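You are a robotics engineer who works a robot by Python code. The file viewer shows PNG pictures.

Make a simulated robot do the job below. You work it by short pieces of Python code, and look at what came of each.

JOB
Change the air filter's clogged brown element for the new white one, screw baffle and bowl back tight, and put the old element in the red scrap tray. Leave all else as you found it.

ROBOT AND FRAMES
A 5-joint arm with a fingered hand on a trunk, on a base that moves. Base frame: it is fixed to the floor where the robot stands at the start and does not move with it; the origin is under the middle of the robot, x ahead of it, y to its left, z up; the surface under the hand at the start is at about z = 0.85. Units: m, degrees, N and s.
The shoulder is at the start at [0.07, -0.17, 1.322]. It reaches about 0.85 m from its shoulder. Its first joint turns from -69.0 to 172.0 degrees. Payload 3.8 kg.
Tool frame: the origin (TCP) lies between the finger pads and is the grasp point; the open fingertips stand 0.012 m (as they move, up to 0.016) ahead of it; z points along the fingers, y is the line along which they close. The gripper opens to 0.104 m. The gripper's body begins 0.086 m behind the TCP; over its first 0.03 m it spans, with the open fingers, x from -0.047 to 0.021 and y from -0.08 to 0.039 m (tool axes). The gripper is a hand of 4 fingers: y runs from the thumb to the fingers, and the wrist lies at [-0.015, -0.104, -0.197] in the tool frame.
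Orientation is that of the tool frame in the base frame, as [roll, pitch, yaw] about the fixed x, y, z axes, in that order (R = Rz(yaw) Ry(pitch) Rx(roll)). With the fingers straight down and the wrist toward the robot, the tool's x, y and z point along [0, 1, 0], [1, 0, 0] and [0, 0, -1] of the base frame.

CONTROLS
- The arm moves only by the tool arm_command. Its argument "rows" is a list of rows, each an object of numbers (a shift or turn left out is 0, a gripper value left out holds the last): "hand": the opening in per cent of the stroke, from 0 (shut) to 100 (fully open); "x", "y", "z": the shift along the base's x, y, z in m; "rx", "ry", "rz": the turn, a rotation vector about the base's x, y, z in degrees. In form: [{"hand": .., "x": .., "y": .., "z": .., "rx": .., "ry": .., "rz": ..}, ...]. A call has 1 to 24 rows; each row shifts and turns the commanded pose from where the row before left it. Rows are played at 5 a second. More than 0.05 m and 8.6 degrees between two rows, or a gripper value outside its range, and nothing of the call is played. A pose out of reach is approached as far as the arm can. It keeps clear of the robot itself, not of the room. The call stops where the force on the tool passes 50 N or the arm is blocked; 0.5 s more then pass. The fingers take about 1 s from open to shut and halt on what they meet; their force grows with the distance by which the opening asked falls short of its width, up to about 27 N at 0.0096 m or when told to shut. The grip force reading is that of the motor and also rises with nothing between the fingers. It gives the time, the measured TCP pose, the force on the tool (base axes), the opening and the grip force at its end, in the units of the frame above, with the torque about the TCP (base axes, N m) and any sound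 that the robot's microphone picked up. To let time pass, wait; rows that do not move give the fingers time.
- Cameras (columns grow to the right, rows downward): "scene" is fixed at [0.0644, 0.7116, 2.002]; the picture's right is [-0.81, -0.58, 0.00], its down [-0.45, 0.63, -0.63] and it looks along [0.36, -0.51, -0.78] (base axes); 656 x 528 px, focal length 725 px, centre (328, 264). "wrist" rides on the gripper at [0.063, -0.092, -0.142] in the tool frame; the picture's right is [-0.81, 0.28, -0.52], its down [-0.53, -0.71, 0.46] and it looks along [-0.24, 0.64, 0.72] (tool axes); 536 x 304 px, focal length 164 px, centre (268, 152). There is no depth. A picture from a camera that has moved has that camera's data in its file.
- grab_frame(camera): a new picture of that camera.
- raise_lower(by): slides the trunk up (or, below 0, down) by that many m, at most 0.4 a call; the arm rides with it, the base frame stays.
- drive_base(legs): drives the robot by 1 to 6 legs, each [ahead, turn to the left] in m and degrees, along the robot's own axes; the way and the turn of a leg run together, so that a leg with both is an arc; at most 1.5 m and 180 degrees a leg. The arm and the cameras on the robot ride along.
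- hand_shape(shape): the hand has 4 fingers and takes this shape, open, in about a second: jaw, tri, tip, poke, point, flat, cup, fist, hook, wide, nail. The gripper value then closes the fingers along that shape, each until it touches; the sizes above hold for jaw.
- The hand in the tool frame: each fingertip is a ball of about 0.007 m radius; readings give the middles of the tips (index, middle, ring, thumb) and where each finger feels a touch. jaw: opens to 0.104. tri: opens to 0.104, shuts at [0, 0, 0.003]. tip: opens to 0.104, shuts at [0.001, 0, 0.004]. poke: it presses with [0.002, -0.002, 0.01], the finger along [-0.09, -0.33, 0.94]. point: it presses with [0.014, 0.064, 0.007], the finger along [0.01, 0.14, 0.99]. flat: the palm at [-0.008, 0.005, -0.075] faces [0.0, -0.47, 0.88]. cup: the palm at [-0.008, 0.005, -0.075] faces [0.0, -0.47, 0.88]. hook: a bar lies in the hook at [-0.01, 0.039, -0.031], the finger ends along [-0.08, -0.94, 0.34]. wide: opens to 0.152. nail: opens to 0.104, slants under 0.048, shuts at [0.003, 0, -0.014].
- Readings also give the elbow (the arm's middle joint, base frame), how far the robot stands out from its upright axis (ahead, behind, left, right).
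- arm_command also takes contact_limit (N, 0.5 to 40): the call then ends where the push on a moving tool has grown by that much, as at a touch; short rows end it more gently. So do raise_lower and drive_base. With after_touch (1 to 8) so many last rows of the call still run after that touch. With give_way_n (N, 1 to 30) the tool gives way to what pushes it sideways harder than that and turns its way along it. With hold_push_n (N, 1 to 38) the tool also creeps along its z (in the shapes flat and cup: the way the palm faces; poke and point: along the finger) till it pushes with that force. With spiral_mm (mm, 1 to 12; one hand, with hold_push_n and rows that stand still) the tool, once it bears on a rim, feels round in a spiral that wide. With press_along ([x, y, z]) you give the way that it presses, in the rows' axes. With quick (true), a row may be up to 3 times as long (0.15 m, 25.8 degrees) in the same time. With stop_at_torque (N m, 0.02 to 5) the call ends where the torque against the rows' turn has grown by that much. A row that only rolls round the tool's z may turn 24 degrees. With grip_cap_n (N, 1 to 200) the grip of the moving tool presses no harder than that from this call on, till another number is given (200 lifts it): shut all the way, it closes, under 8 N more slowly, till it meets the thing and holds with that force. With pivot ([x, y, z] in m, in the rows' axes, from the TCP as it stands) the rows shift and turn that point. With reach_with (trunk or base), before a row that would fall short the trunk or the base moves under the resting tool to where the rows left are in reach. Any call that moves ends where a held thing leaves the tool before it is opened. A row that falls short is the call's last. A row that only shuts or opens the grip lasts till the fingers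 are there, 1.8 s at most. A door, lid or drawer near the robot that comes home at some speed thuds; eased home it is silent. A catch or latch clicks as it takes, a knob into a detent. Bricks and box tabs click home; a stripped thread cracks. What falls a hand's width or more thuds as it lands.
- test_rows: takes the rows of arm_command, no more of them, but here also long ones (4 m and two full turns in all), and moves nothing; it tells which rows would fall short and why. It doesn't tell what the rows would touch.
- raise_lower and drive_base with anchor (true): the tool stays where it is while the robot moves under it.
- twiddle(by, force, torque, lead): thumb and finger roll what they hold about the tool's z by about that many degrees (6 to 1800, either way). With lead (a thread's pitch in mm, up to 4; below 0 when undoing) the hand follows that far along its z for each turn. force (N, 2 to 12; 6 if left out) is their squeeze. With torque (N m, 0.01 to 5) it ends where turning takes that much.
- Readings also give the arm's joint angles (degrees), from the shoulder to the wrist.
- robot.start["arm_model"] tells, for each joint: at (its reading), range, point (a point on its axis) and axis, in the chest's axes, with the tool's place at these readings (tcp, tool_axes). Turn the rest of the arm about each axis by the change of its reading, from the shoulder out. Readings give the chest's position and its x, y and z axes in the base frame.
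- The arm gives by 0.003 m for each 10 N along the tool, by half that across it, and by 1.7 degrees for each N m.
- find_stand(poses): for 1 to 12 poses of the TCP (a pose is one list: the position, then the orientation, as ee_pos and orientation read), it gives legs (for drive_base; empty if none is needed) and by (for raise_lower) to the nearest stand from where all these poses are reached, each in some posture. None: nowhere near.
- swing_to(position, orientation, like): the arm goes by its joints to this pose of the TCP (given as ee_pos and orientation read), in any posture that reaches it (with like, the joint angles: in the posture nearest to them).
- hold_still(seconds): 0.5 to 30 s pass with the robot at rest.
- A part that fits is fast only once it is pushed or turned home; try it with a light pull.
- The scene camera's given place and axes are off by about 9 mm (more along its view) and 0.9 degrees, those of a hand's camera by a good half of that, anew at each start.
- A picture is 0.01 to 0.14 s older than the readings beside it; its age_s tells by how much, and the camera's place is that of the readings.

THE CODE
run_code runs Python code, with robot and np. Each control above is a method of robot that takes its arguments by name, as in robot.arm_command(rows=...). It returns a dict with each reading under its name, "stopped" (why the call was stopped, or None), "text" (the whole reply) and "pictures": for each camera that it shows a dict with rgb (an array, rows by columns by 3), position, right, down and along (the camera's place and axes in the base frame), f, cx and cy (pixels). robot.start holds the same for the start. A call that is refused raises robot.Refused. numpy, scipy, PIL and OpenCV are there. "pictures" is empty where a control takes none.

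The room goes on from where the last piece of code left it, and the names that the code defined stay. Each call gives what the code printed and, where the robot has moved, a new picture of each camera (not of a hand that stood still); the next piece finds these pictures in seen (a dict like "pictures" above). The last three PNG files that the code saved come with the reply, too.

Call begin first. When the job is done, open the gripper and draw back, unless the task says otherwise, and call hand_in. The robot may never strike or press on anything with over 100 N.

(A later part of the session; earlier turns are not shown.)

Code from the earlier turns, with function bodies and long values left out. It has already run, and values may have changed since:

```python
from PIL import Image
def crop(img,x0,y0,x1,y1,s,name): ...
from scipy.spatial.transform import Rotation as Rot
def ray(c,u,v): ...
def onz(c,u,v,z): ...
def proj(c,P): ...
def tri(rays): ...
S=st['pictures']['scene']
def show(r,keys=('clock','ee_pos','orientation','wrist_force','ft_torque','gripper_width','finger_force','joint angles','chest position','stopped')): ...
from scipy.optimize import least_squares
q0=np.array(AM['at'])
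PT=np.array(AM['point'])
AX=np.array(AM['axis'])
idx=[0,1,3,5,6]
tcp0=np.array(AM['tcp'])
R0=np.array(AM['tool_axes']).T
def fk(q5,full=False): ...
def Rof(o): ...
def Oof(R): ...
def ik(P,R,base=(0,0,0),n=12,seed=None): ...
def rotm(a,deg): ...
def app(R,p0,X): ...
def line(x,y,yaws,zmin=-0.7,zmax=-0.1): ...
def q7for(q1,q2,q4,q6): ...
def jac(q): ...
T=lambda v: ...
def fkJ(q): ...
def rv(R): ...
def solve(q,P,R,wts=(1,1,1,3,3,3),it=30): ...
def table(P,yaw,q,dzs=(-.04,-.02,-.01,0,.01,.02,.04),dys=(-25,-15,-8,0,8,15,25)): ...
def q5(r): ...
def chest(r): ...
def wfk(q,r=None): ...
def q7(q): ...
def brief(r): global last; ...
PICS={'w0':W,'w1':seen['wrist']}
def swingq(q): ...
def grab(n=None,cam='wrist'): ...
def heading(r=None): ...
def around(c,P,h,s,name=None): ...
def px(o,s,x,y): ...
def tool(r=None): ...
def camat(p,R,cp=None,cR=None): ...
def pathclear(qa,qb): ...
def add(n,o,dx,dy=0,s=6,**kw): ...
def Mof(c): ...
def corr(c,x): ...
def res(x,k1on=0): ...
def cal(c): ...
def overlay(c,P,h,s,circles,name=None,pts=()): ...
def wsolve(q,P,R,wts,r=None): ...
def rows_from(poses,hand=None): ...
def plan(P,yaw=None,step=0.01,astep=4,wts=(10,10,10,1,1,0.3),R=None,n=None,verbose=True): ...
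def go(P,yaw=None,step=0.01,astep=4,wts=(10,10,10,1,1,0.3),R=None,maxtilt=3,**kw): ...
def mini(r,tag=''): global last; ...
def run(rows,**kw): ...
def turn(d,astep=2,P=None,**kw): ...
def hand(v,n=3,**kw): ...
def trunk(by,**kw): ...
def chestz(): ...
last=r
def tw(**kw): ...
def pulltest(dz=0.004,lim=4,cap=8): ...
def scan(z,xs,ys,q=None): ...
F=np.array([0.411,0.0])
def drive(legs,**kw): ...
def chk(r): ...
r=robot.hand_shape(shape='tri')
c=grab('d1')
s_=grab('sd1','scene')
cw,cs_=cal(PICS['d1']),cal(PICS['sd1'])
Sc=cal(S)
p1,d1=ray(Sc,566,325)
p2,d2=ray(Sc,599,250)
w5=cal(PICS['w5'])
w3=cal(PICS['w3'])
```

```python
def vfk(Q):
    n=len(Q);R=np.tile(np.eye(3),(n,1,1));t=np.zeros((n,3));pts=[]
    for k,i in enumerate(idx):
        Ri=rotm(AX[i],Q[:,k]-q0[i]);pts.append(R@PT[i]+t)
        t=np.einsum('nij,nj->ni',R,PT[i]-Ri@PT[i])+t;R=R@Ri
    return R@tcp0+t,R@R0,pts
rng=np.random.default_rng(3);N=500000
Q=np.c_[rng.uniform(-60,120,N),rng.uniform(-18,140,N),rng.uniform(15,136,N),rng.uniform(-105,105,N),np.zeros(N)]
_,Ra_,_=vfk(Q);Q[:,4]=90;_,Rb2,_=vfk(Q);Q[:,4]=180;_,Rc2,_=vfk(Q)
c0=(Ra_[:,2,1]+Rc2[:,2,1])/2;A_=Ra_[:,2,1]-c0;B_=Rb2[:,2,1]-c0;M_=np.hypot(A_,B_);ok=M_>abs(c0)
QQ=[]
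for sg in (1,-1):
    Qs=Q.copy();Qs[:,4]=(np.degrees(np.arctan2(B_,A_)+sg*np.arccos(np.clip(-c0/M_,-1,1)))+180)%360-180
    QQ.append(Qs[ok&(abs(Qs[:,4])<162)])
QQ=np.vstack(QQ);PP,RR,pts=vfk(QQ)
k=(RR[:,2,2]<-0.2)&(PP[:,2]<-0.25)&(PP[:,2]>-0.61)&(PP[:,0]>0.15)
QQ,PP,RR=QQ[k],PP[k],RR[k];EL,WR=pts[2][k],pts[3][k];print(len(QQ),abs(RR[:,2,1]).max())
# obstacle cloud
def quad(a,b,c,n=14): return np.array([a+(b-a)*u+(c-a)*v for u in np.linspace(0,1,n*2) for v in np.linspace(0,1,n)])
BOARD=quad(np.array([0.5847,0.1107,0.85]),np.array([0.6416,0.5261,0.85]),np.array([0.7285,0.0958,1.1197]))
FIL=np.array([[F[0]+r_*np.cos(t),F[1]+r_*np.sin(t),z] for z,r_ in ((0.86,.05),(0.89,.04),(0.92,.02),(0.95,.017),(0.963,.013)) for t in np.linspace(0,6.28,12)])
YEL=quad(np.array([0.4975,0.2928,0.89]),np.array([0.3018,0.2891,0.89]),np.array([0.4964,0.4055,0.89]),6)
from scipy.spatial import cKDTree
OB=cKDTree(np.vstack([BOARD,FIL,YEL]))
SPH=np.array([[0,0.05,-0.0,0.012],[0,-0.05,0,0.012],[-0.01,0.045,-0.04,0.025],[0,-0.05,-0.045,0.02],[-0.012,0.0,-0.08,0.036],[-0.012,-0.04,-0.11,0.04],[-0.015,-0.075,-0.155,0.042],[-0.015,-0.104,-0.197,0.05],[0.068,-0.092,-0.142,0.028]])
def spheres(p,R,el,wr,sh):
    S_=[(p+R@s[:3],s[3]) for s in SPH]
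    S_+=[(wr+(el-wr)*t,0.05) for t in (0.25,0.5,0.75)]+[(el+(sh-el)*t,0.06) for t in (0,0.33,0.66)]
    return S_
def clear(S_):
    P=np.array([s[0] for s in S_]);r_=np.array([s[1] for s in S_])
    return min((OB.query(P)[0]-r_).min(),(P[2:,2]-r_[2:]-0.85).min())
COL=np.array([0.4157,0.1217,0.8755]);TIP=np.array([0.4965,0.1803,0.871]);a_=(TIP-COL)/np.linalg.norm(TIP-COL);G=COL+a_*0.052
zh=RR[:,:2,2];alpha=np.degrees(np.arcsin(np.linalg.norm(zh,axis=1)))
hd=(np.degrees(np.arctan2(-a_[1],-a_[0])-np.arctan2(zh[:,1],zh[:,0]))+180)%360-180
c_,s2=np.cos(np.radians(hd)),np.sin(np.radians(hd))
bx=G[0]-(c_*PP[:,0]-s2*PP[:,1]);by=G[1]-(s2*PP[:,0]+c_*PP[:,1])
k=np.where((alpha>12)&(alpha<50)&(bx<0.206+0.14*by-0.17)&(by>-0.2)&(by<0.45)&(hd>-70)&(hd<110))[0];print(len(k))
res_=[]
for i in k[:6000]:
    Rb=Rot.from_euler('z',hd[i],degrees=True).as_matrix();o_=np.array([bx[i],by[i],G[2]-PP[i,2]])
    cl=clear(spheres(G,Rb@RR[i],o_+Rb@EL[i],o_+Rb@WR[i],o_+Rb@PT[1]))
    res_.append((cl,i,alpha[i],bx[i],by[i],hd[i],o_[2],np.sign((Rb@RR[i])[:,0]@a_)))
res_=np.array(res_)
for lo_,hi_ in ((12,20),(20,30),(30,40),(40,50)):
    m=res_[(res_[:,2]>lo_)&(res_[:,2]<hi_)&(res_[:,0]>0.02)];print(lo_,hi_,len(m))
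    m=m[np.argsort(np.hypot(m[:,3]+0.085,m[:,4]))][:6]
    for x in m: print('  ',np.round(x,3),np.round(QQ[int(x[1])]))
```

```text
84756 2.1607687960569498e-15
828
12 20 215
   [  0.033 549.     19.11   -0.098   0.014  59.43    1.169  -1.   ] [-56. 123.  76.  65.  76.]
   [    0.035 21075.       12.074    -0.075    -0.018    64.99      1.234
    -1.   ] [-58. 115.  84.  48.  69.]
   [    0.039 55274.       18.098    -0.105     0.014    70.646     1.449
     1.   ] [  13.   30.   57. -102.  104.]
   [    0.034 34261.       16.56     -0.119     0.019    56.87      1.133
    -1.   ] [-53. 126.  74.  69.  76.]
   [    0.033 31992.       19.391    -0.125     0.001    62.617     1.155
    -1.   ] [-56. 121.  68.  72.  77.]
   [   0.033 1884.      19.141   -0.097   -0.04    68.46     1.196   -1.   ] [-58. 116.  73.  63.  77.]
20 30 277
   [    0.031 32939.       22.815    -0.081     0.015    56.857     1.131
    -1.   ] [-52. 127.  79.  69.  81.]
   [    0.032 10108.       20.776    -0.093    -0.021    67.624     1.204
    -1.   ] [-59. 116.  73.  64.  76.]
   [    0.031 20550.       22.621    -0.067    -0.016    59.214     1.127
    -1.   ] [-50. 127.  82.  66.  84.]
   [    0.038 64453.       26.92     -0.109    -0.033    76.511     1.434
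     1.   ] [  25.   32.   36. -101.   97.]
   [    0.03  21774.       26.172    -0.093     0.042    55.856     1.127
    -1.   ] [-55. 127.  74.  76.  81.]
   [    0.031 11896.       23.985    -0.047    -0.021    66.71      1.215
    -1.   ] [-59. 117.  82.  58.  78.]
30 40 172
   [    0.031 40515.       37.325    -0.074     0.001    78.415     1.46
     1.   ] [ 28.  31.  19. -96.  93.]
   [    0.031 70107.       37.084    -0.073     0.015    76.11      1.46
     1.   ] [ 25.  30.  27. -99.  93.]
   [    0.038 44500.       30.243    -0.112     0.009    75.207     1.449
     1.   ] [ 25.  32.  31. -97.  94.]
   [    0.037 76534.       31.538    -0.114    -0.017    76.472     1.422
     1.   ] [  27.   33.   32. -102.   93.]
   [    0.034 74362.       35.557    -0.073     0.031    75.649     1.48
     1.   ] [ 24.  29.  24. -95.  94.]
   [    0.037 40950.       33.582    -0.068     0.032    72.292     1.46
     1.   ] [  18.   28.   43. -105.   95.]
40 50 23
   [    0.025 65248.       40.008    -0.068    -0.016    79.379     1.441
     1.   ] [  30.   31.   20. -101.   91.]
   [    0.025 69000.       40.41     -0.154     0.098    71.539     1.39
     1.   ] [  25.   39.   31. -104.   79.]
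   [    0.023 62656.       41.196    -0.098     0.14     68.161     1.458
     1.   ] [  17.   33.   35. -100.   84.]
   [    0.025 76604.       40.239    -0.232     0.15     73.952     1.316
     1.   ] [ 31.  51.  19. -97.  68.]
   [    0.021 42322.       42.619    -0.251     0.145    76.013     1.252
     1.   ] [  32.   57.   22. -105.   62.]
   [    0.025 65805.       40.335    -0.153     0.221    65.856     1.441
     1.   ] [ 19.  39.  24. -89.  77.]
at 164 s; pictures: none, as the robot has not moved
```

```python
BC=np.array(last['chest position'])[:2]
def Rz(d): return Rot.from_euler('z',d,degrees=True).as_matrix()
def pickR(al,a=None):
    a=a_ if a is None else a
    y=np.cross([0,0,-1],a);y/=np.linalg.norm(y);dn=np.cross(a,y)
    al=np.radians(al);z=np.cos(al)*dn-np.sin(al)*a;x=np.cross(y,z);return np.c_[x,y,z]
def solve7(P,R,x0,bc=None):
    bc=BC if bc is None else bc
    def f(x):
        p,r,_=fkJ(x[:5]);Rb=Rz(x[5])
        return np.r_[(np.r_[bc,x[6]]+Rb@p-P)*1000,rv(Rb@r@R.T),(x[6]-x0[6])*0.3]
    s=least_squares(f,x0,x_scale=[10]*6+[.05]);return s.x,s.fun
def fullsph(q,hd,cz,bc=None):
    bc=BC if bc is None else bc
    p,R,pt=fk(q,True);Rb=Rz(hd);o_=np.r_[bc,cz];return spheres(o_+Rb@p,Rb@R,o_+Rb@pt[2],o_+Rb@pt[3],o_+Rb@PT[1])
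for al in (22,26,30,34):
    for cz in (1.40,1.43,1.46):
        x,e=solve7(G,pickR(al),np.array([22,31,35,-99,94,74,cz]));print(al,np.round(x,2),round(abs(e[:6]).max(),2),round(clear(fullsph(x[:5],x[5],x[6])),3))
rad=np.hypot(PP[:,0],PP[:,1])
k=np.where((abs(alpha-60)<1.5)&(RR[:,2,0]>0)&(rad>0.46)&(rad<0.62)&(PP[:,2]>-0.53))[0];print(len(k))
k=k[np.argsort(np.abs(QQ[k]-[22,31,35,-99,94]).max(1))]
for i in k[:14]: print(np.round(QQ[i]),PP[i],round(rad[i],3),np.round(Oof(RR[i])),EL[i],WR[i])
```

```text
22 [  14.92   29.65   64.14 -115.4    98.66   70.26    1.4 ] 0.0 0.039
22 [  15.54   29.     56.62 -109.03   99.92   71.55    1.43] 0.0 0.039
22 [  17.     28.54   47.28 -101.74  101.07   73.2     1.46] 0.0 0.039
26 [  17.33   29.96   58.83 -115.71   95.84   71.01    1.4 ] 0.0 0.038
26 [  18.36   29.38   50.49 -108.92   97.04   72.4     1.43] 0.0 0.038
26 [  20.49   29.1    39.58 -100.75   98.09   74.31    1.46] 0.0 0.038
30 [  19.76   30.46   52.96 -115.6    93.08   72.03    1.4 ] 0.0 0.037
30 [  21.33   30.01   43.38 -108.14   94.21   73.63    1.43] 0.0 0.037
30 [ 24.65  30.16  29.39 -98.2   95.13  76.17   1.46] 0.0 0.037
34 [  22.27   31.18   46.29 -114.94   90.36   73.37    1.4 ] 0.0 0.032
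34 [  24.7    31.03   34.59 -106.28   91.39   75.41    1.43] 0.0 0.032
34 [ 32.91  33.71   6.69 -88.13  91.62  81.42   1.46] 0.0 0.032
420
[  1.  -7. 101. -35.  64.] [ 0.5906 -0.0834 -0.3885] 0.596 [180. -61.  44.] [ 0.1052 -0.1293 -0.3366] [ 0.3886 -0.1324 -0.3057]
[ -0.  -9.  98. -32.  61.] [ 0.5813 -0.0678 -0.4164] 0.585 [180. -59.  45.] [ 0.0977 -0.1183 -0.3358] [ 0.3826 -0.1198 -0.3278]
[ -2.  10. 103. -35.  82.] [ 0.5773 -0.2008 -0.397 ] 0.611 [180. -60.  37.] [ 0.0882 -0.2303 -0.3347] [ 0.3722 -0.2242 -0.3109]
[ -4.  15. 105. -37.  86.] [ 0.5644 -0.2263 -0.3928] 0.608 [180. -59.  36.] [ 0.0764 -0.2562 -0.3294] [ 0.36   -0.2442 -0.3037]
[ -4.  13. 106. -37.  84.] [ 0.5649 -0.2114 -0.3931] 0.603 [180. -59.  36.] [ 0.0771 -0.243  -0.3326] [ 0.3605 -0.2326 -0.3046]
[-12.   6. 106. -27.  77.] [ 0.5185 -0.1676 -0.4341] 0.545 [180. -60.  40.] [ 0.03   -0.2061 -0.3364] [ 0.3148 -0.201  -0.3478]
[ -3.  -2. 107. -37.  68.] [ 0.5641 -0.1181 -0.3905] 0.576 [180. -60.  42.] [ 0.0796 -0.1574 -0.3404] [ 0.3622 -0.1593 -0.3034]
[-10.   3. 103. -27.  74.] [ 0.5302 -0.1466 -0.4365] 0.55 [180. -60.  40.] [ 0.0419 -0.1843 -0.3393] [ 0.3267 -0.1827 -0.3509]
[ -7.  11. 107. -34.  83.] [ 0.5484 -0.2    -0.4009] 0.584 [180. -60.  37.] [ 0.0594 -0.2362 -0.3339] [ 0.3435 -0.2255 -0.3146]
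[-16.  41. 106. -27. 114.] [ 0.5123 -0.3465 -0.3827] 0.618 [180. -59.  34.] [ 0.0267 -0.392  -0.2542] [ 0.3067 -0.3582 -0.2952]
[ -2.   8. 107. -40.  78.] [ 0.5704 -0.181  -0.3839] 0.598 [180. -59.  38.] [ 0.0858 -0.2154 -0.3372] [ 0.3674 -0.2079 -0.2939]
[-15.   8. 107. -27.  79.] [ 0.4975 -0.1754 -0.4406] 0.528 [180. -59.  40.] [ 0.0107 -0.2166 -0.3322] [ 0.2949 -0.2088 -0.3516]
[-13.  -5. 105. -26.  65.] [ 0.5092 -0.1036 -0.4468] 0.52 [180. -59.  42.] [ 0.0244 -0.1422 -0.3366] [ 0.3086 -0.1456 -0.357 ]
[-15.  -6. 108. -27.  64.] [ 0.5008 -0.0979 -0.4351] 0.51 [180. -60.  42.] [ 0.0141 -0.1341 -0.3343] [ 0.2986 -0.14   -0.3489]
at 164 s; pictures: none, as the robot has not moved
```

```python
def cursph(q):
    return fullsph(q,heading(),chestz(),np.array(last['chest position'])[:2])
def jcheck(qs,n=12):
    for qa,qb in zip(qs[:-1],qs[1:]):
        out=[]
        for t in np.linspace(0,1,n):
            q=np.array(qa)*(1-t)+np.array(qb)*t;p,R=wfk(q);out.append((clear(cursph(q)),*p))
        out=np.array(out);print('clear',np.round(out[:,0],3),'\n  z',np.round(out[:,3],2),'\n  x',np.round(out[:,1],2),'\n  y',np.round(out[:,2],2))
def jrows(qs,step=0.015,astep=4):
    poses=[wfk(qs[0])]
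    for qa,qb in zip(qs[:-1],qs[1:]):
        qa,qb=np.array(qa,float),np.array(qb,float);n=1
        while True:
            ps=[wfk(qa+(qb-qa)*t) for t in np.linspace(0,1,n+1)]
            if all(np.linalg.norm(b[0]-a[0])<=step and np.linalg.norm(rv(b[1]@a[1].T))<=astep for a,b in zip(ps[:-1],ps[1:])) and abs(qb-qa).max()/n<=astep*1.5:break
            n+=1
        poses+=ps[1:]
    return rows_from(poses)
def jmove(qs,step=0.015,astep=4,**kw):
    r=run(jrows([q5(last)]+list(qs),step,astep),**kw);print('   q',q5(r));return r
Gt=G-pickR(30)[:,2]*0.002
x,e=solve7(Gt,pickR(30),np.array([22,31,35,-99,94,74,1.44]));print(x)
chk(drive([[0,float(x[5]-heading())]]))
qp=x[:5]
qa,e=wsolve(qp,Gt+[-0.02,-0.01,0.17],pickR(25),(10,10,10,1,1,1));print(qa,e)
jcheck([q5(last),qa,qp])
```

```text
[  22.2347   30.056    39.643  -105.5033   94.4373   74.3071    1.44  ]
drive t 164.6 [0.3823 0.1684 1.0535] [179.9, 0.1, 125.3] F [0.5, -0.3, 0.1] T [0.03, -0.01, 0.0] w 0.1028 g 0.1  
   base [-0.0839, -0.0014, 1.4844] 74.39
[   9.9034   35.603    85.3542 -115.       97.932 ] [-91.8194  23.2569  16.9345   9.8427  15.2678 -14.7627]
clear [0.159 0.161 0.165 0.138 0.115 0.099 0.088 0.083 0.085 0.095 0.111 0.13 ] 
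  z [1.05 1.06 1.07 1.08 1.08 1.08 1.08 1.07 1.06 1.04 1.03 1.03] 
  x [0.38 0.43 0.47 0.51 0.54 0.55 0.56 0.56 0.55 0.54 0.51 0.49] 
  y [0.17 0.18 0.18 0.18 0.17 0.17 0.16 0.16 0.17 0.18 0.2  0.23]
clear [0.13  0.12  0.111 0.103 0.096 0.091 0.086 0.084 0.083 0.084 0.087 0.083] 
  z [1.03 1.02 1.01 0.99 0.98 0.97 0.96 0.95 0.94 0.93 0.93 0.92] 
  x [0.49 0.49 0.49 0.49 0.49 0.49 0.49 0.48 0.48 0.47 0.47 0.46] 
  y [0.23 0.22 0.21 0.21 0.2  0.2  0.19 0.18 0.18 0.17 0.16 0.15]
at 165 s; pictures: scene, wrist
```

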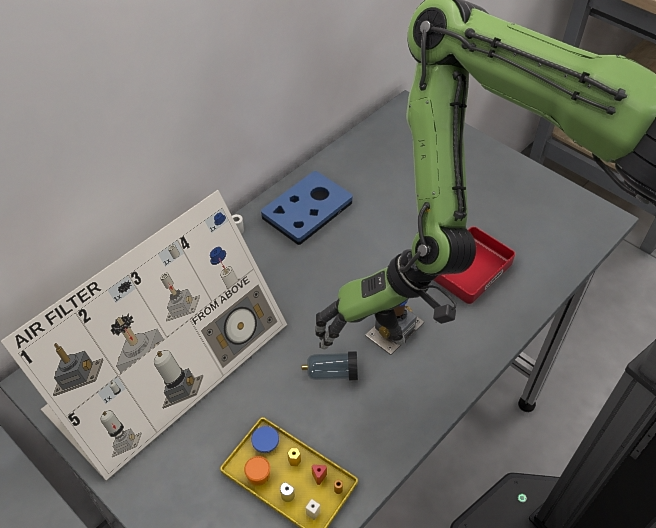

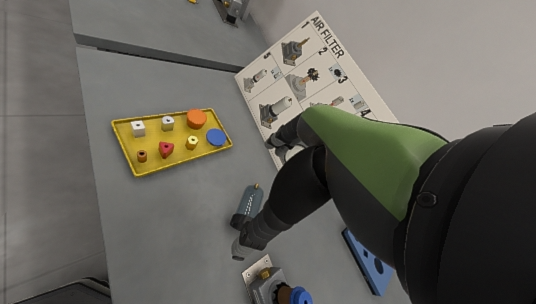

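```python
qa=np.array([8,35,85,-108,98.])
qb,e=wsolve(qp,Gt+[0,0,0.09],pickR(30),(10,10,10,1,1,1));print(qb,e)
qb[3]=max(qb[3],-111)
jcheck([q5(last),qa,qb,qp],7)
chk(jmove([qa],step=0.025,astep=6))
assert abs(q5(last)-qa).max()<4
chk(jmove([qb]))
c=grab('d2');s_=grab('sd2','scene')
def axR(a):
    u=np.cross(a,[0,0,1]);u/=np.linalg.norm(u);return np.c_[u,np.cross(a,u),a]
cs2=[(*COL,0.0255,axR(a_)),(*G,0.022,axR(a_)),(*TIP,0.005,axR(a_))]
Image.fromarray(np.hstack([overlay(x,G,50,7,cs2) for x in (c,s_)])).save('a.png')
```

```text
[  18.2423   32.0195   53.7586 -115.       93.4903] [-7.696   4.6011  5.2077  1.9524 -0.1957 -2.2708]
clear [0.159 0.168 0.124 0.092 0.079 0.089 0.111] 
  z [1.05 1.07 1.08 1.07 1.05 1.03 1.01] 
  x [0.38 0.46 0.52 0.55 0.56 0.53 0.49] 
  y [0.17 0.18 0.18 0.17 0.17 0.19 0.23]
clear [0.111 0.103 0.096 0.092 0.09  0.091 0.094] 
  z [1.01 1.   0.99 0.98 0.97 0.96 0.95] 
  x [0.49 0.49 0.49 0.49 0.49 0.48 0.47] 
  y [0.23 0.22 0.21 0.2  0.19 0.18 0.17]
clear [0.094 0.092 0.091 0.091 0.09  0.089 0.083] 
  z [0.95 0.95 0.94 0.94 0.93 0.92 0.92] 
  x [0.47 0.47 0.47 0.47 0.47 0.46 0.46] 
  y [0.17 0.17 0.16 0.16 0.16 0.16 0.15]
 t 169.5 [0.4885 0.2347 1.0074] [-179.3, 6.5, 54.5] F [0.3, 0.2, -1.1] T [-0.05, -0.01, 0.04] w 0.1028 g 0.1  
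   q [   8.1   34.9   84.8 -108.1   97.9]
 t 171.4 [0.4755 0.1694 0.9513] [179.6, 28.0, 39.9] F [0.2, -0.9, -0.5] T [-0.01, -0.01, -0.03] w 0.1028 g 0.0  
   q [  18.    32.    54.1 -110.9   93.8]
at 171 s; pictures: scene, wrist, a.png
```

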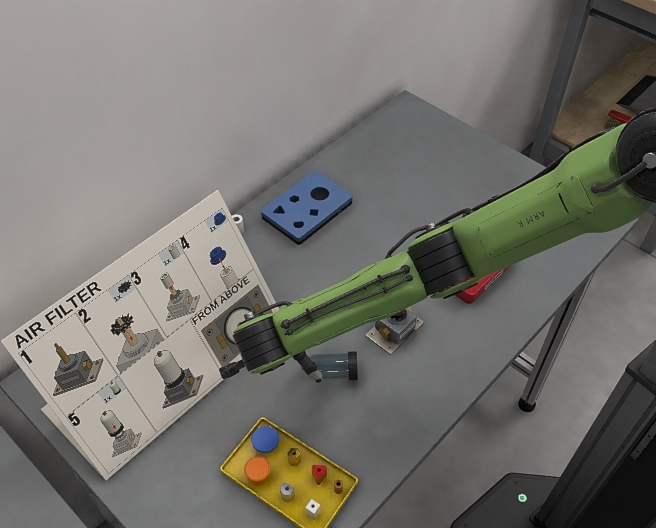

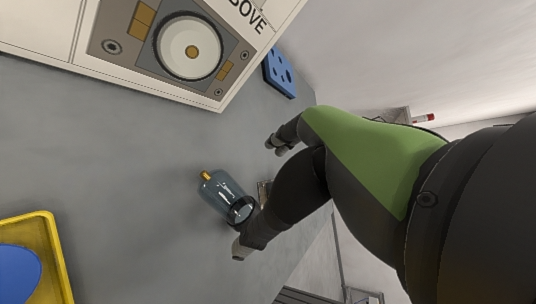

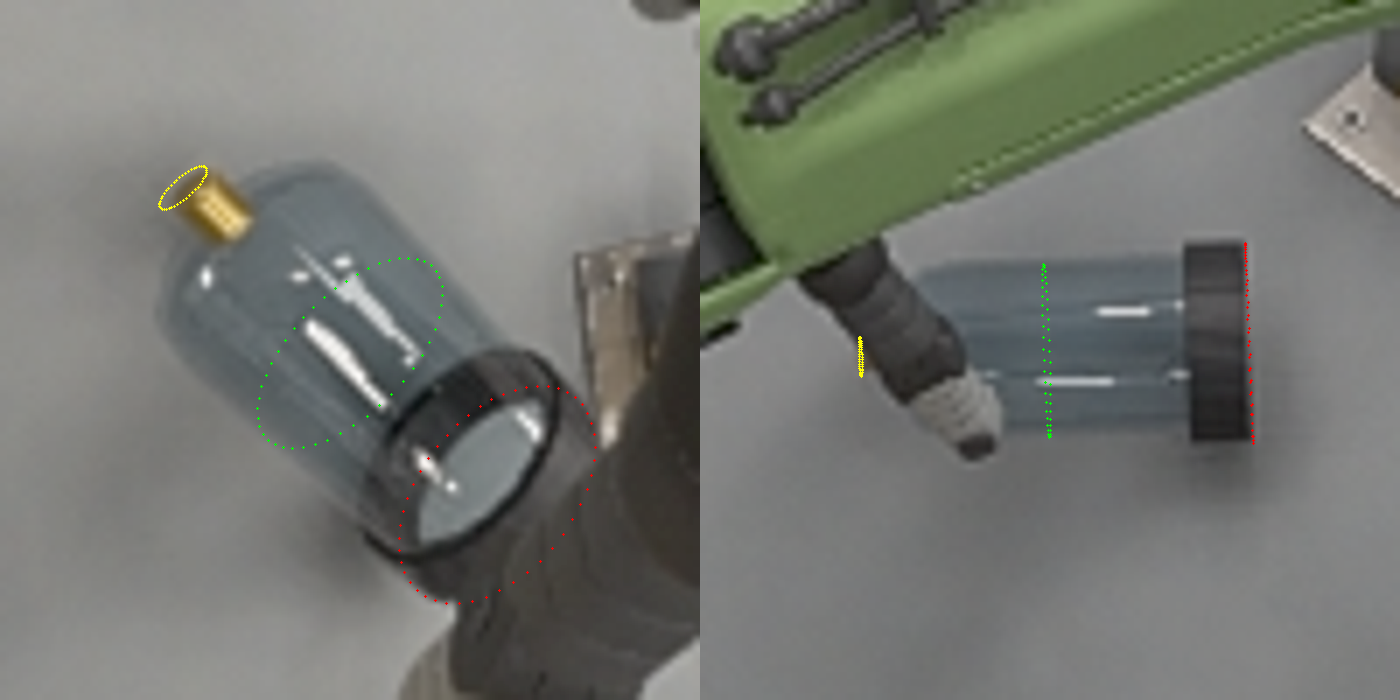

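```python
chk(jmove([qp],step=0.008,contact_limit=4))
p,R=tool();print('dxy',Gt-p,rv(pickR(30)@R.T))
chk(trunk(Gt[2]+0.003-p[2],contact_limit=3))
p,R=tool();print('dxy',Gt-p)
go(Gt,R=pickR(30),wts=(10,10,10,1,1,1),contact_limit=3)
p,R=tool();print('dxy',Gt-p,rv(pickR(30)@R.T))
hand(62)
c=grab('d3');s_=grab('sd3','scene')
Image.fromarray(np.hstack([overlay(x,G,50,7,cs2) for x in (c,s_)])).save('a.png')
print([p+R@np.array(t) for t in last['fingertips']])
```

```text
t 173.9 [0.4596 0.1541 0.9215] [179.9, 32.8, 36.0] F [-0.5, 0.1, 0.8] T [0.01, 0.04, 0.02] w 0.1028 g 0.0  
   q [  22.1   30.2   40.3 -106.1   94.2]
dxy [-0.001  -0.0013 -0.0467] [ 0.1965 -0.1275 -0.1026]
trunk t 177.1 [0.4607 0.1526 0.8782] [-179.9, 32.9, 36.1] F [0.6, 0.4, 0.2] T [-0.02, 0.0, 0.0] w 0.1028 g 0.0  
dxy [-0.0021  0.0002 -0.0034]
plan n 1 q [  22.1   29.9   39.6 -105.2   94.8] end err [ 0. -0. -0. -0.  0.  0.] worst [0. 0. 0. 0. 0. 0.]
 t 178.2 [0.458  0.1534 0.8737] [-179.7, 32.7, 36.2] F [-0.2, -0.5, 0.1] T [0.0, -0.01, 0.0] w 0.1028 g 0.0  
dxy [ 0.0006 -0.0006  0.0011] [-0.1343 -0.2446 -0.0868]
hand t 179.8 [0.4582 0.1536 0.8737] [-179.7, 32.7, 36.2] F [-0.11, -0.23, -0.02] T [-0.03, 0.02, 0.04] w 0.0651 g 0.1  
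[array([0.4844, 0.1248, 0.8654]), array([0.4725, 0.1166, 0.8749]), array([0.4602, 0.164 , 0.934 ]), array([0.4328, 0.1855, 0.8712])]
at 180 s; pictures: scene, wrist, a.png
```

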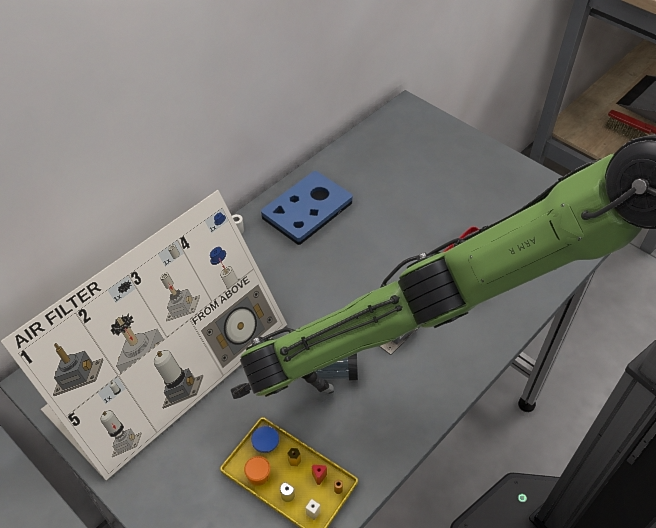

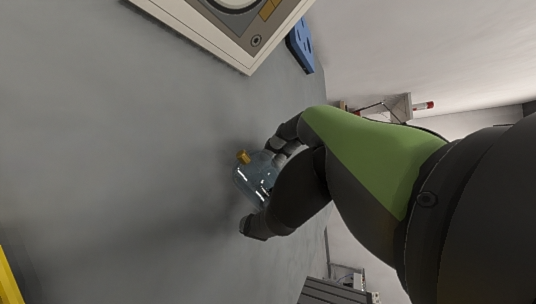

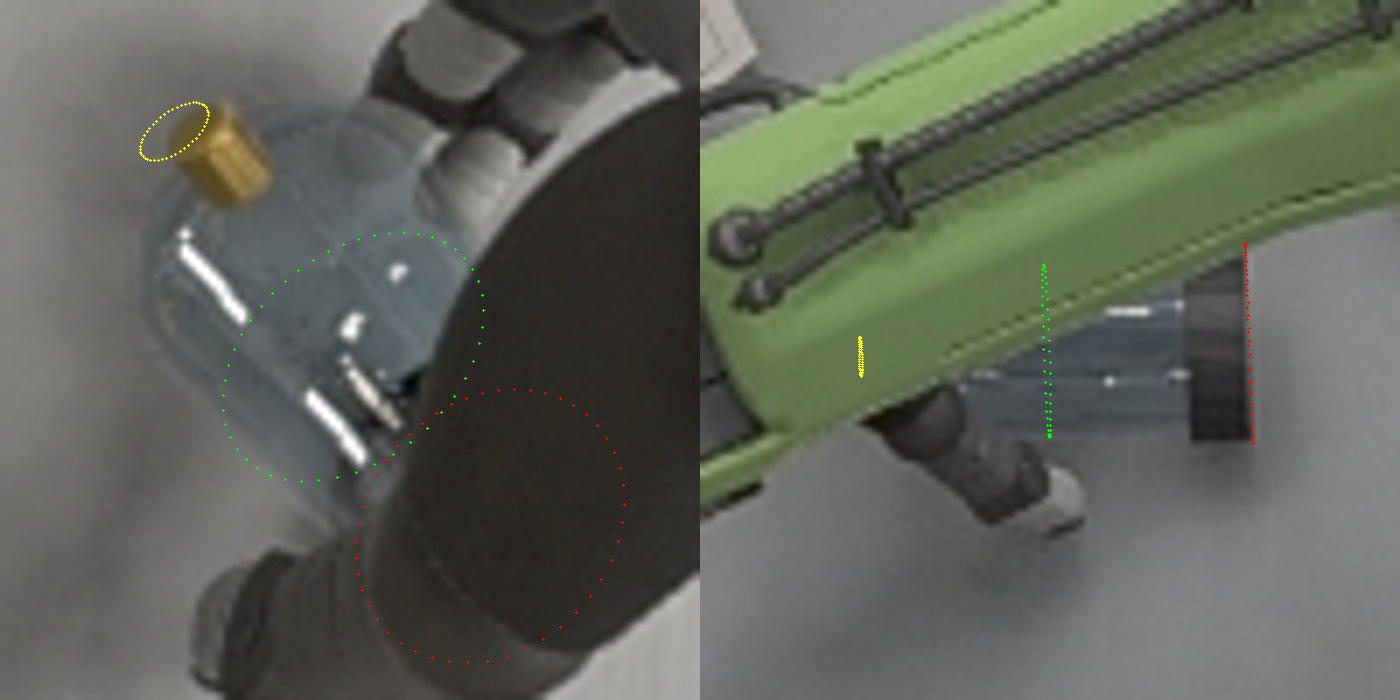

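```python
def tips(r=None):
    r=r or last;print('  ',[l for l in r['text'].split('\n') if l.startswith(('fingertips','touch'))])
go(np.array(last['ee_pos'])+[0,0,0.0022],R=pickR(30),wts=(10,10,10,1,1,1))
hand(0,4,grip_cap_n=4);tips()
hand(0,4,grip_cap_n=12);tips()
c=grab('d4');overlay(c,G,50,7,cs2,'a.png');
```

```text
plan n 1 q [  22.1   30.    39.6 -105.4   94.6] end err [-0.  0.  0.  0. -0. -0.] worst [0. 0. 0. 0. 0. 0.]
 t 180.5 [0.4583 0.1548 0.8754] [179.8, 32.1, 35.8] F [0.6, 0.5, 0.2] T [0.0, 0.02, 0.02] w 0.0651 g 0.1  
hand t 182.4 [0.4585 0.1548 0.8753] [179.7, 32.3, 35.9] F [0.14, -0.14, 0.09] T [-0.03, 0.0, -0.01] w 0.0396 g 3.6  
   ['fingertips: [[0.0084, 0.0246, 0.0048], [-0.0096, 0.0269, 0.004], [-0.0249, -0.0061, -0.0614], [0.0003, -0.0308, 0.0027]]', 'touch: [[0.0075, 0.0212, 0.0022], [-0.0077, 0.0199, 0.0046], -, [-0.0006, -0.0249, 0.0026]]']
hand t 183.3 [0.4585 0.1547 0.8751] [179.7, 32.3, 35.9] F [-0.04, 0.2, 0.42] T [-0.02, 0.02, 0.01] w 0.0376 g 11.7  
   ['fingertips: [[0.0085, 0.0237, 0.0037], [-0.0089, 0.0246, 0.0036], [-0.025, -0.0046, -0.0657], [-0.0003, -0.0299, 0.003]]', 'touch: [[0.0082, 0.0209, 0.003], [-0.0089, 0.0201, 0.0043], -, [-0.0012, -0.0255, 0.002]]']
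at 183 s; pictures: scene, wrist, a.png
```

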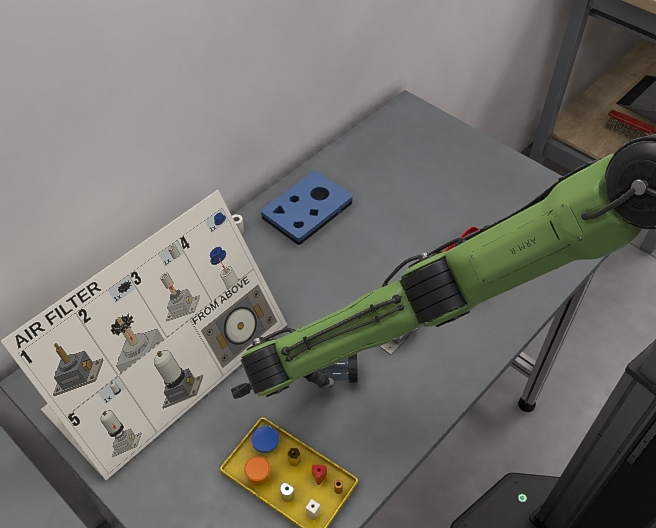

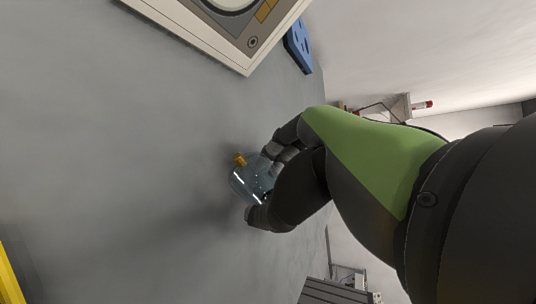

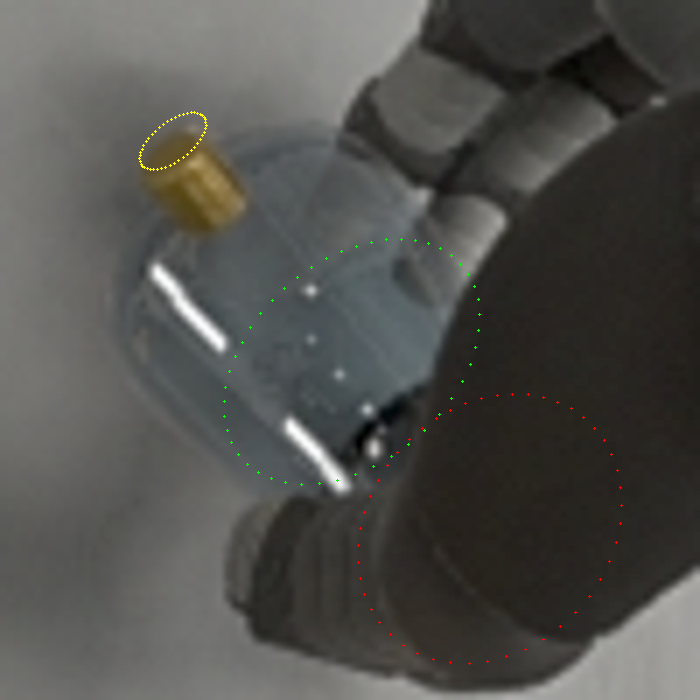

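```python
chk(trunk(0.01,contact_limit=5));tips();c1=grab('d5')
mini(robot.hold_still(seconds=6));tips();c2=grab('d6')
def cropa(c,x0,y0,w,h,s):
    a=np.array(Image.fromarray(np.asarray(c['rgb']).astype(np.uint8)).crop((x0,y0,x0+w,y0+h)).resize((w*s,h*s),Image.BICUBIC));return (255*(a/255.)**0.75).astype(np.uint8)
Image.fromarray(np.hstack([cropa(PICS[n],215,135,80,100,6) for n in ('d4','d5','d6')])).save('a.png')
```

```text
trunk t 184.5 [0.4583 0.1547 0.886 ] [179.6, 32.3, 35.8] F [-0.6, 0.6, 0.5] T [-0.02, 0.02, 0.0] w 0.0375 g 12.0  
   ['fingertips: [[0.0085, 0.0237, 0.0037], [-0.0089, 0.0246, 0.0036], [-0.025, -0.0046, -0.0657], [-0.0003, -0.0299, 0.003]]', 'touch: [[0.0072, 0.0205, 0.0031], [-0.0088, 0.0203, 0.0036], -, [-0.001, -0.0253, 0.0017]]']
 t 190.5 [0.4584 0.1547 0.8861] [179.6, 32.3, 35.8] F [-0.03, 0.14, -0.48] T [-0.02, 0.01, -0.02] w 0.0373 g 12.0  
   ['fingertips: [[0.0075, 0.0236, 0.0041], [-0.0079, 0.0248, 0.0044], [-0.025, -0.0046, -0.0657], [-0.0003, -0.0299, 0.003]]', 'touch: [[0.0083, 0.0195, 0.0034], [-0.0062, 0.0204, 0.0051], -, [-0.001, -0.0253, 0.0023]]']
at 191 s; pictures: scene, wrist, a.png
```

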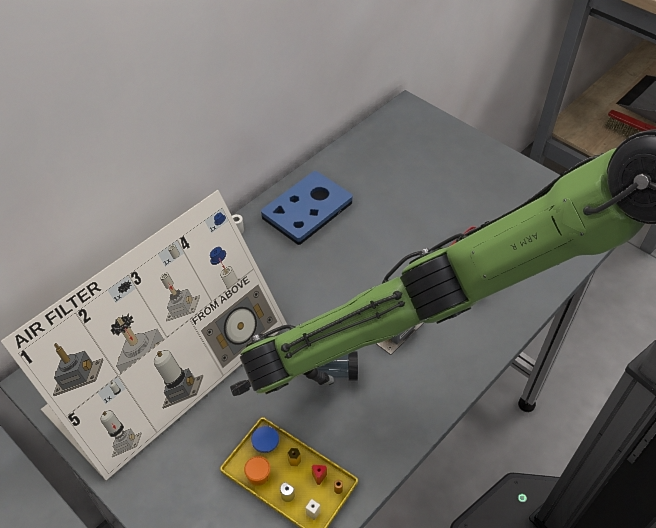

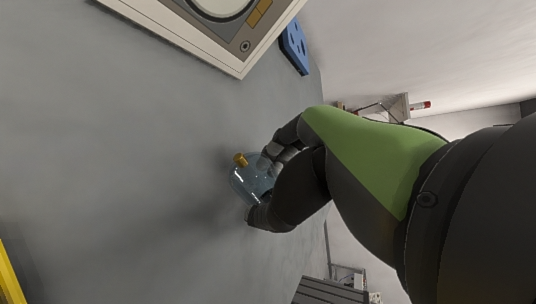

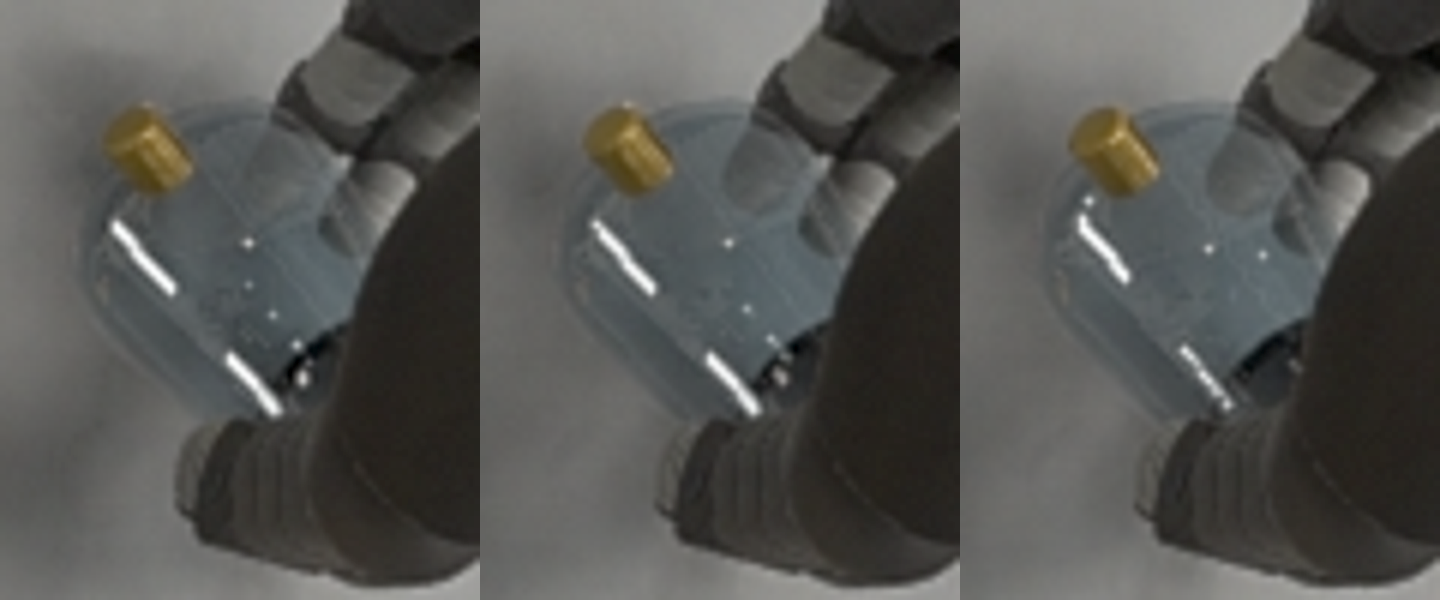

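```python
hdn=heading();Pw=PP@Rz(hdn).T+np.r_[BC,0]
k=np.where((abs(alpha-58)<3)&(RR[:,2,0]>0)&(Pw[:,0]>0.3)&(Pw[:,0]<0.52)&(Pw[:,1]>0.1)&(Pw[:,1]<0.23)&(PP[:,2]>-0.56))[0];print(len(k))
k=k[np.argsort(np.abs(QQ[k]-qp).max(1))]
for i in k[:10]: print(np.round(QQ[i]),Pw[i],np.round(Oof(RR[i])),round(clear(fullsph(QQ[i],hdn,0.902-PP[i,2])),3))
```

```text
209
[-44.  49.  96.  18. 105.] [ 0.3085  0.2135 -0.4766] [180. -56.  62.] 0.005
[-39.  45.  89.  19. 107.] [ 0.3437  0.2258 -0.4954] [180. -58.  55.] -0.005
[-40.  46.  87.  21. 106.] [ 0.3451  0.2097 -0.5026] [180. -56.  57.] -0.008
[-46.  56.  98.  22. 108.] [ 0.3028  0.2163 -0.448 ] [180. -57.  69.] -0.006
[-30.  34.  72.  24. 103.] [ 0.3654  0.2227 -0.5589] [180. -59.  45.] -0.002
[-46.  60.  98.  25. 112.] [ 0.3093  0.2272 -0.4293] [180. -59.  72.] -0.007
[-32.  49.  74.  25. 114.] [ 0.4379  0.2209 -0.5008] [180. -56.  49.] -0.004
[-41.  52.  86.  25. 110.] [ 0.3676  0.2076 -0.482 ] [180. -56.  61.] -0.012
[-41.  47.  86.  25. 106.] [ 0.3418  0.1982 -0.4991] [180. -58.  59.] -0.015
[-24.  41.  63.  26. 111.] [ 0.4537  0.2253 -0.5428] [180. -58.  41.] -0.014
at 191 s; pictures: none, as the robot has not moved
```

```python
for hdn in (74.4,64,54,44):
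    Pw=PP@Rz(hdn).T+np.r_[BC,0]
    k=np.where((abs(alpha-58)<3)&(RR[:,2,0]>0)&(Pw[:,0]>0.32)&(Pw[:,0]<0.53)&(Pw[:,1]>0.12)&(Pw[:,1]<0.22)&(PP[:,2]>-0.56))[0][:150]
    cl=np.array([clear(fullsph(QQ[i],hdn,0.902-PP[i,2])) for i in k]);print(hdn,len(k))
    for j in np.argsort(-cl)[:5]:
        i=k[j];print('  ',np.round(QQ[i]),Pw[i],np.round(Oof(RR[i])),round(cl[j],3))
```

```text
74.4 150
   [-39.  62.  70.  41. 117.] [ 0.4546  0.1827 -0.4508] [180. -55.  64.] 0.042
   [ -50.   87.  130.  -95. -159.] [ 0.5054  0.1939 -0.3085] [180. -55. -25.] 0.042
   [-38.  57.  61.  47. 116.] [ 0.4719  0.146  -0.4749] [180. -56.  59.] 0.041
   [-55.  91.  79.  70. 107.] [ 0.3675  0.1575 -0.3403] [180. -57. 114.] 0.041
   [-59.  93.  80.  71. 103.] [ 0.3529  0.1381 -0.3456] [180. -57. 118.] 0.04
64 150
   [-47.  94.  91.  55. 117.] [ 0.3699  0.1604 -0.3111] [180. -55. 110.] 0.042
   [-46. 101.  94.  58. 117.] [ 0.3439  0.1703 -0.2816] [180. -56. 119.] 0.041
   [-39.  76.  76.  45. 125.] [ 0.4827  0.1396 -0.3701] [180. -56.  76.] 0.041
   [-42. 100.  91.  59. 123.] [ 0.3722  0.1866 -0.2615] [180. -56. 115.] 0.041
   [-42.  89.  94.  43. 123.] [ 0.3841  0.193  -0.3152] [180. -56.  98.] 0.041
54 150
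   [-34.  64. 135. -30. 124.] [ 0.3449  0.2051 -0.2997] [180. -55.  57.] 0.042
   [-35.  48. 136. -35. 111.] [ 0.3265  0.1981 -0.3263] [180. -55.  52.] 0.041
   [-35.  33. 113. -14.  98.] [ 0.3448  0.1656 -0.4473] [180. -55.  48.] 0.041
   [-24.  47. 134. -48. 116.] [ 0.3945  0.2145 -0.3043] [180. -56.  39.] 0.041
   [-38.  43. 125. -20. 105.] [ 0.3284  0.1768 -0.3841] [180. -56.  53.] 0.041
44 150
   [-19.   4.  94. -13.  71.] [ 0.3481  0.1997 -0.5306] [180. -55.  42.] 0.042
   [-10.  12.  91. -18.  81.] [ 0.4393  0.1963 -0.5045] [180. -55.  38.] 0.041
   [-28.  15. 116. -25.  82.] [ 0.3506  0.1531 -0.4444] [180. -56.  43.] 0.041
   [-17.  15. 123. -43.  84.] [ 0.398   0.192  -0.3754] [180. -56.  39.] 0.041
   [-24.   9. 107. -19.  77.] [ 0.3483  0.1741 -0.4818] [180. -56.  42.] 0.041
at 191 s; pictures: none, as the robot has not moved
```

```python
def pos3(q,P,cz):
    q=np.array(q,float);o_=np.r_[BC,cz];Rb=Rz(heading())
    for _ in range(30):
        p,R,J=fkJ(q);e=(Rb.T@(P-o_)-p)*1000
        d=np.linalg.solve(J[:3,:3].T@J[:3,:3]+1e-3*np.eye(3),J[:3,:3].T@e);d*=min(1,10/max(abs(d).max(),1e-9));q[:3]+=d
    return q,np.linalg.norm(e)
BC=np.array(last['chest position'])[:2]
def upsolve(q,P,at,cz,wz=0.05):
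    o_=np.r_[BC,cz];Rb=Rz(heading());qi=np.array(q,float)
    def f(x):
        p,R,_=fkJ(x);e=(o_+Rb@p-P)*1000;a=Rb@R@at
        return np.r_[e[0],e[1],e[2]*wz,np.degrees(a[:2])*10,(a[2]-1)*10,(x-qi)*0.01]
    s=least_squares(f,qi);return s.x,s.fun
at=np.array([np.cos(np.radians(32)),0,-np.sin(np.radians(32))])
qe,e=upsolve([-39,62,70,41,117],np.array([0.455,0.18,1.0]),at,1.485);print(qe,e)
pe=np.r_[BC,1.485]+Rz(heading())@fkJ(qe)[0];print(pe)
qs0=q5(last);ps=np.r_[BC,1.485]+Rz(heading())@fkJ(qs0)[0]
path=[];q=qs0.copy()
for t in np.linspace(0,1,13)[1:]:
    q[3:]=qs0[3:]+(qe[3:]-qs0[3:])*t
    q,e=pos3(q,ps+(pe-ps)*np.array([t,t,min(1,t*1.5)]),1.485);path.append(q.copy())
    R=Rz(heading())@fkJ(q)[1]
    print(np.round(q),round(e,1),'axis',np.round(R@at,2),'clear',round(clear(fullsph(q,heading(),1.485)),3))
print(clear(fullsph(qe,heading(),1.485-(pe[2]-0.902))))
```

```text
[-35.0419  53.4803  66.4724  39.0185 115.9782] [-0.0001 -0.0001  0.0053 -0.      0.0001  0.      0.0396 -0.0852 -0.0353
 -0.0198 -0.0102]
[0.455  0.18   1.0001]
[ 42.  32.   4. -94.  97.] 0.0 axis [ 0.92  0.39 -0.06] clear 0.085
[ 53.  34. -15. -82.  98.] 0.0 axis [ 0.95  0.3  -0.01] clear 0.086
[ 61.  37. -30. -70. 100.] 0.0 axis [0.97 0.22 0.06] clear 0.089
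[ 69.  41. -43. -58. 102.] 0.0 axis [0.98 0.13 0.15] clear 0.091
[ 75.  44. -54. -46. 104.] 0.0 axis [0.97 0.03 0.23] clear 0.088
[ 80.  48. -63. -34. 105.] 0.0 axis [ 0.95 -0.08  0.31] clear 0.086
[ 84.  51. -71. -21. 107.] 0.0 axis [ 0.9  -0.18  0.38] clear 0.086
[ 87.  53. -78.  -9. 109.] 0.0 axis [ 0.85 -0.27  0.45] clear 0.088
[ 86.  52. -83.   3. 111.] 0.0 axis [ 0.79 -0.29  0.54] clear 0.088
[ 84.  49. -86.  15. 112.] 0.0 axis [ 0.73 -0.29  0.62] clear 0.09
[ 80.  46. -89.  27. 114.] 0.0 axis [ 0.66 -0.27  0.7 ] clear 0.091
[ 75.  43. -90.  39. 116.] 0.0 axis [ 0.58 -0.26  0.77] clear 0.094
0.02288301564679303
at 191 s; pictures: none, as the robot has not moved
```

```python
path=[];q=qe.copy()
for t in np.linspace(1,0,13):
    q[3:]=qs0[3:]+(qe[3:]-qs0[3:])*t
    q,e=pos3(q,ps+(pe-ps)*np.array([t,t,min(1,t*1.5)]),1.485);path.insert(0,q.copy())
for q in path:
    R=Rz(heading())@fkJ(q)[1]
    print(np.round(q),'axis',np.round(R@at,2),'clear',round(clear(fullsph(q,heading(),1.485)),3),np.round(np.linalg.svd(fkJ(q)[2])[1][-1],2))
print(qs0)
for cz in (1.485,):
    for zz in (1.0,1.02,1.04):
        qq,e=upsolve(qe,np.array([0.455,0.18,zz]),at,cz);print(np.round(qq),clear(fullsph(qq,heading(),1.485-(zz-0.902))))
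```

```text
[  11.   30.   61. -106.   95.] axis [0.7  0.71 0.11] clear 0.086 0.53
[ -9.  34.  88. -94.  97.] axis [0.39 0.84 0.38] clear 0.096 0.64
[-19.  39.  98. -82.  98.] axis [0.19 0.84 0.51] clear 0.103 0.58
[-27.  44. 103. -70. 100.] axis [0.02 0.81 0.59] clear 0.109 0.52
[-34.  50. 105. -58. 102.] axis [-0.13  0.76  0.64] clear 0.116 0.47
[-40.  56. 105. -46. 104.] axis [-0.26  0.69  0.67] clear 0.117 0.45
[-46.  64. 104. -34. 105.] axis [-0.36  0.62  0.69] clear 0.116 0.46
[-51.  73. 101. -21. 107.] axis [-0.44  0.55  0.71] clear 0.115 0.49
[-55.  81.  97.  -9. 109.] axis [-0.49  0.49  0.72] clear 0.116 0.5
[-52.  75.  91.   3. 111.] axis [-0.38  0.41  0.83] clear 0.118 0.48
[-47.  68.  84.  15. 112.] axis [-0.24  0.3   0.92] clear 0.117 0.49
[-41.  61.  76.  27. 114.] axis [-0.11  0.16  0.98] clear 0.107 0.5
[-35.  53.  66.  39. 116.] axis [-0.  0.  1.] clear 0.084 0.49
[  21.6   30.    41.  -106.1   95. ]
[-35.  53.  66.  39. 116.] 0.02281994294190015
[-37.  57.  68.  42. 117.] 0.035481537827750126
[-39.  61.  68.  45. 119.] 0.03959440337837372
at 191 s; pictures: none, as the robot has not moved
```

```python
qe=np.array([-38,59,68,43.5,118.]);qe,e=upsolve(qe,np.array([0.455,0.18,1.03]),at,1.485)
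way=[np.array(x,float) for x in ([8,31,66,-104,95],[-9,34,88,-94,97],[-27,44,103,-70,100],[-40,56,105,-46,104],[-50,72,101,-21,107],[-51,76,92,5,111],[-45,68,80,26,115])]+[qe]
chk(trunk(1.485-chestz(),contact_limit=8))
for qa_,qb_ in zip([q5(last)]+way[:-1],way):
    print([np.round(wfk(qa_+(qb_-qa_)*t)[0],3).tolist() for t in (0.33,0.66,1)])
chk(jmove(way[:3],step=0.01,astep=3.5,contact_limit=8));tips()
c=grab('d7');Image.fromarray(np.hstack([cropa(PICS[n],215,135,80,100,6) for n in ('d6','d7')])).save('a.png')
```

```text
trunk t 193.2 [0.4581 0.1531 0.919 ] [179.7, 32.3, 35.9] F [0.3, 0.6, -0.9] T [-0.01, -0.01, 0.01] w 0.0371 g 12.6  
[[0.464, 0.156, 0.918], [0.466, 0.159, 0.92], [0.464, 0.163, 0.924]]
[[0.466, 0.158, 0.922], [0.463, 0.154, 0.923], [0.455, 0.153, 0.927]]
[[0.467, 0.152, 0.934], [0.468, 0.156, 0.944], [0.458, 0.164, 0.954]]
[[0.464, 0.163, 0.96], [0.463, 0.165, 0.965], [0.455, 0.166, 0.97]]
[[0.461, 0.169, 0.978], [0.461, 0.172, 0.985], [0.456, 0.175, 0.992]]
[[0.453, 0.181, 0.996], [0.45, 0.185, 1.002], [0.446, 0.188, 1.01]]
[[0.449, 0.189, 1.013], [0.451, 0.188, 1.017], [0.452, 0.186, 1.022]]
[[0.454, 0.185, 1.025], [0.455, 0.182, 1.028], [0.455, 0.179, 1.03]]
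 t 197.8 [0.4566 0.1616 0.9558] [179.0, -4.1, 88.4] F [0.3, -0.1, -1.0] T [-0.02, 0.0, 0.02] w 0.0371 g 12.2  
   q [-27.1  44.1 103.4 -70.7 100.2]
   ['fingertips: [[0.0093, 0.0239, 0.0034], [-0.0088, 0.0243, 0.0037], [-0.025, -0.0046, -0.0657], [-0.0003, -0.0299, 0.003]]', 'touch: [[0.0078, 0.0198, 0.0026], [-0.0087, 0.0201, 0.0041], -, [-0.0013, -0.0251, 0.0029]]']
at 198 s; pictures: scene, wrist, a.png
```

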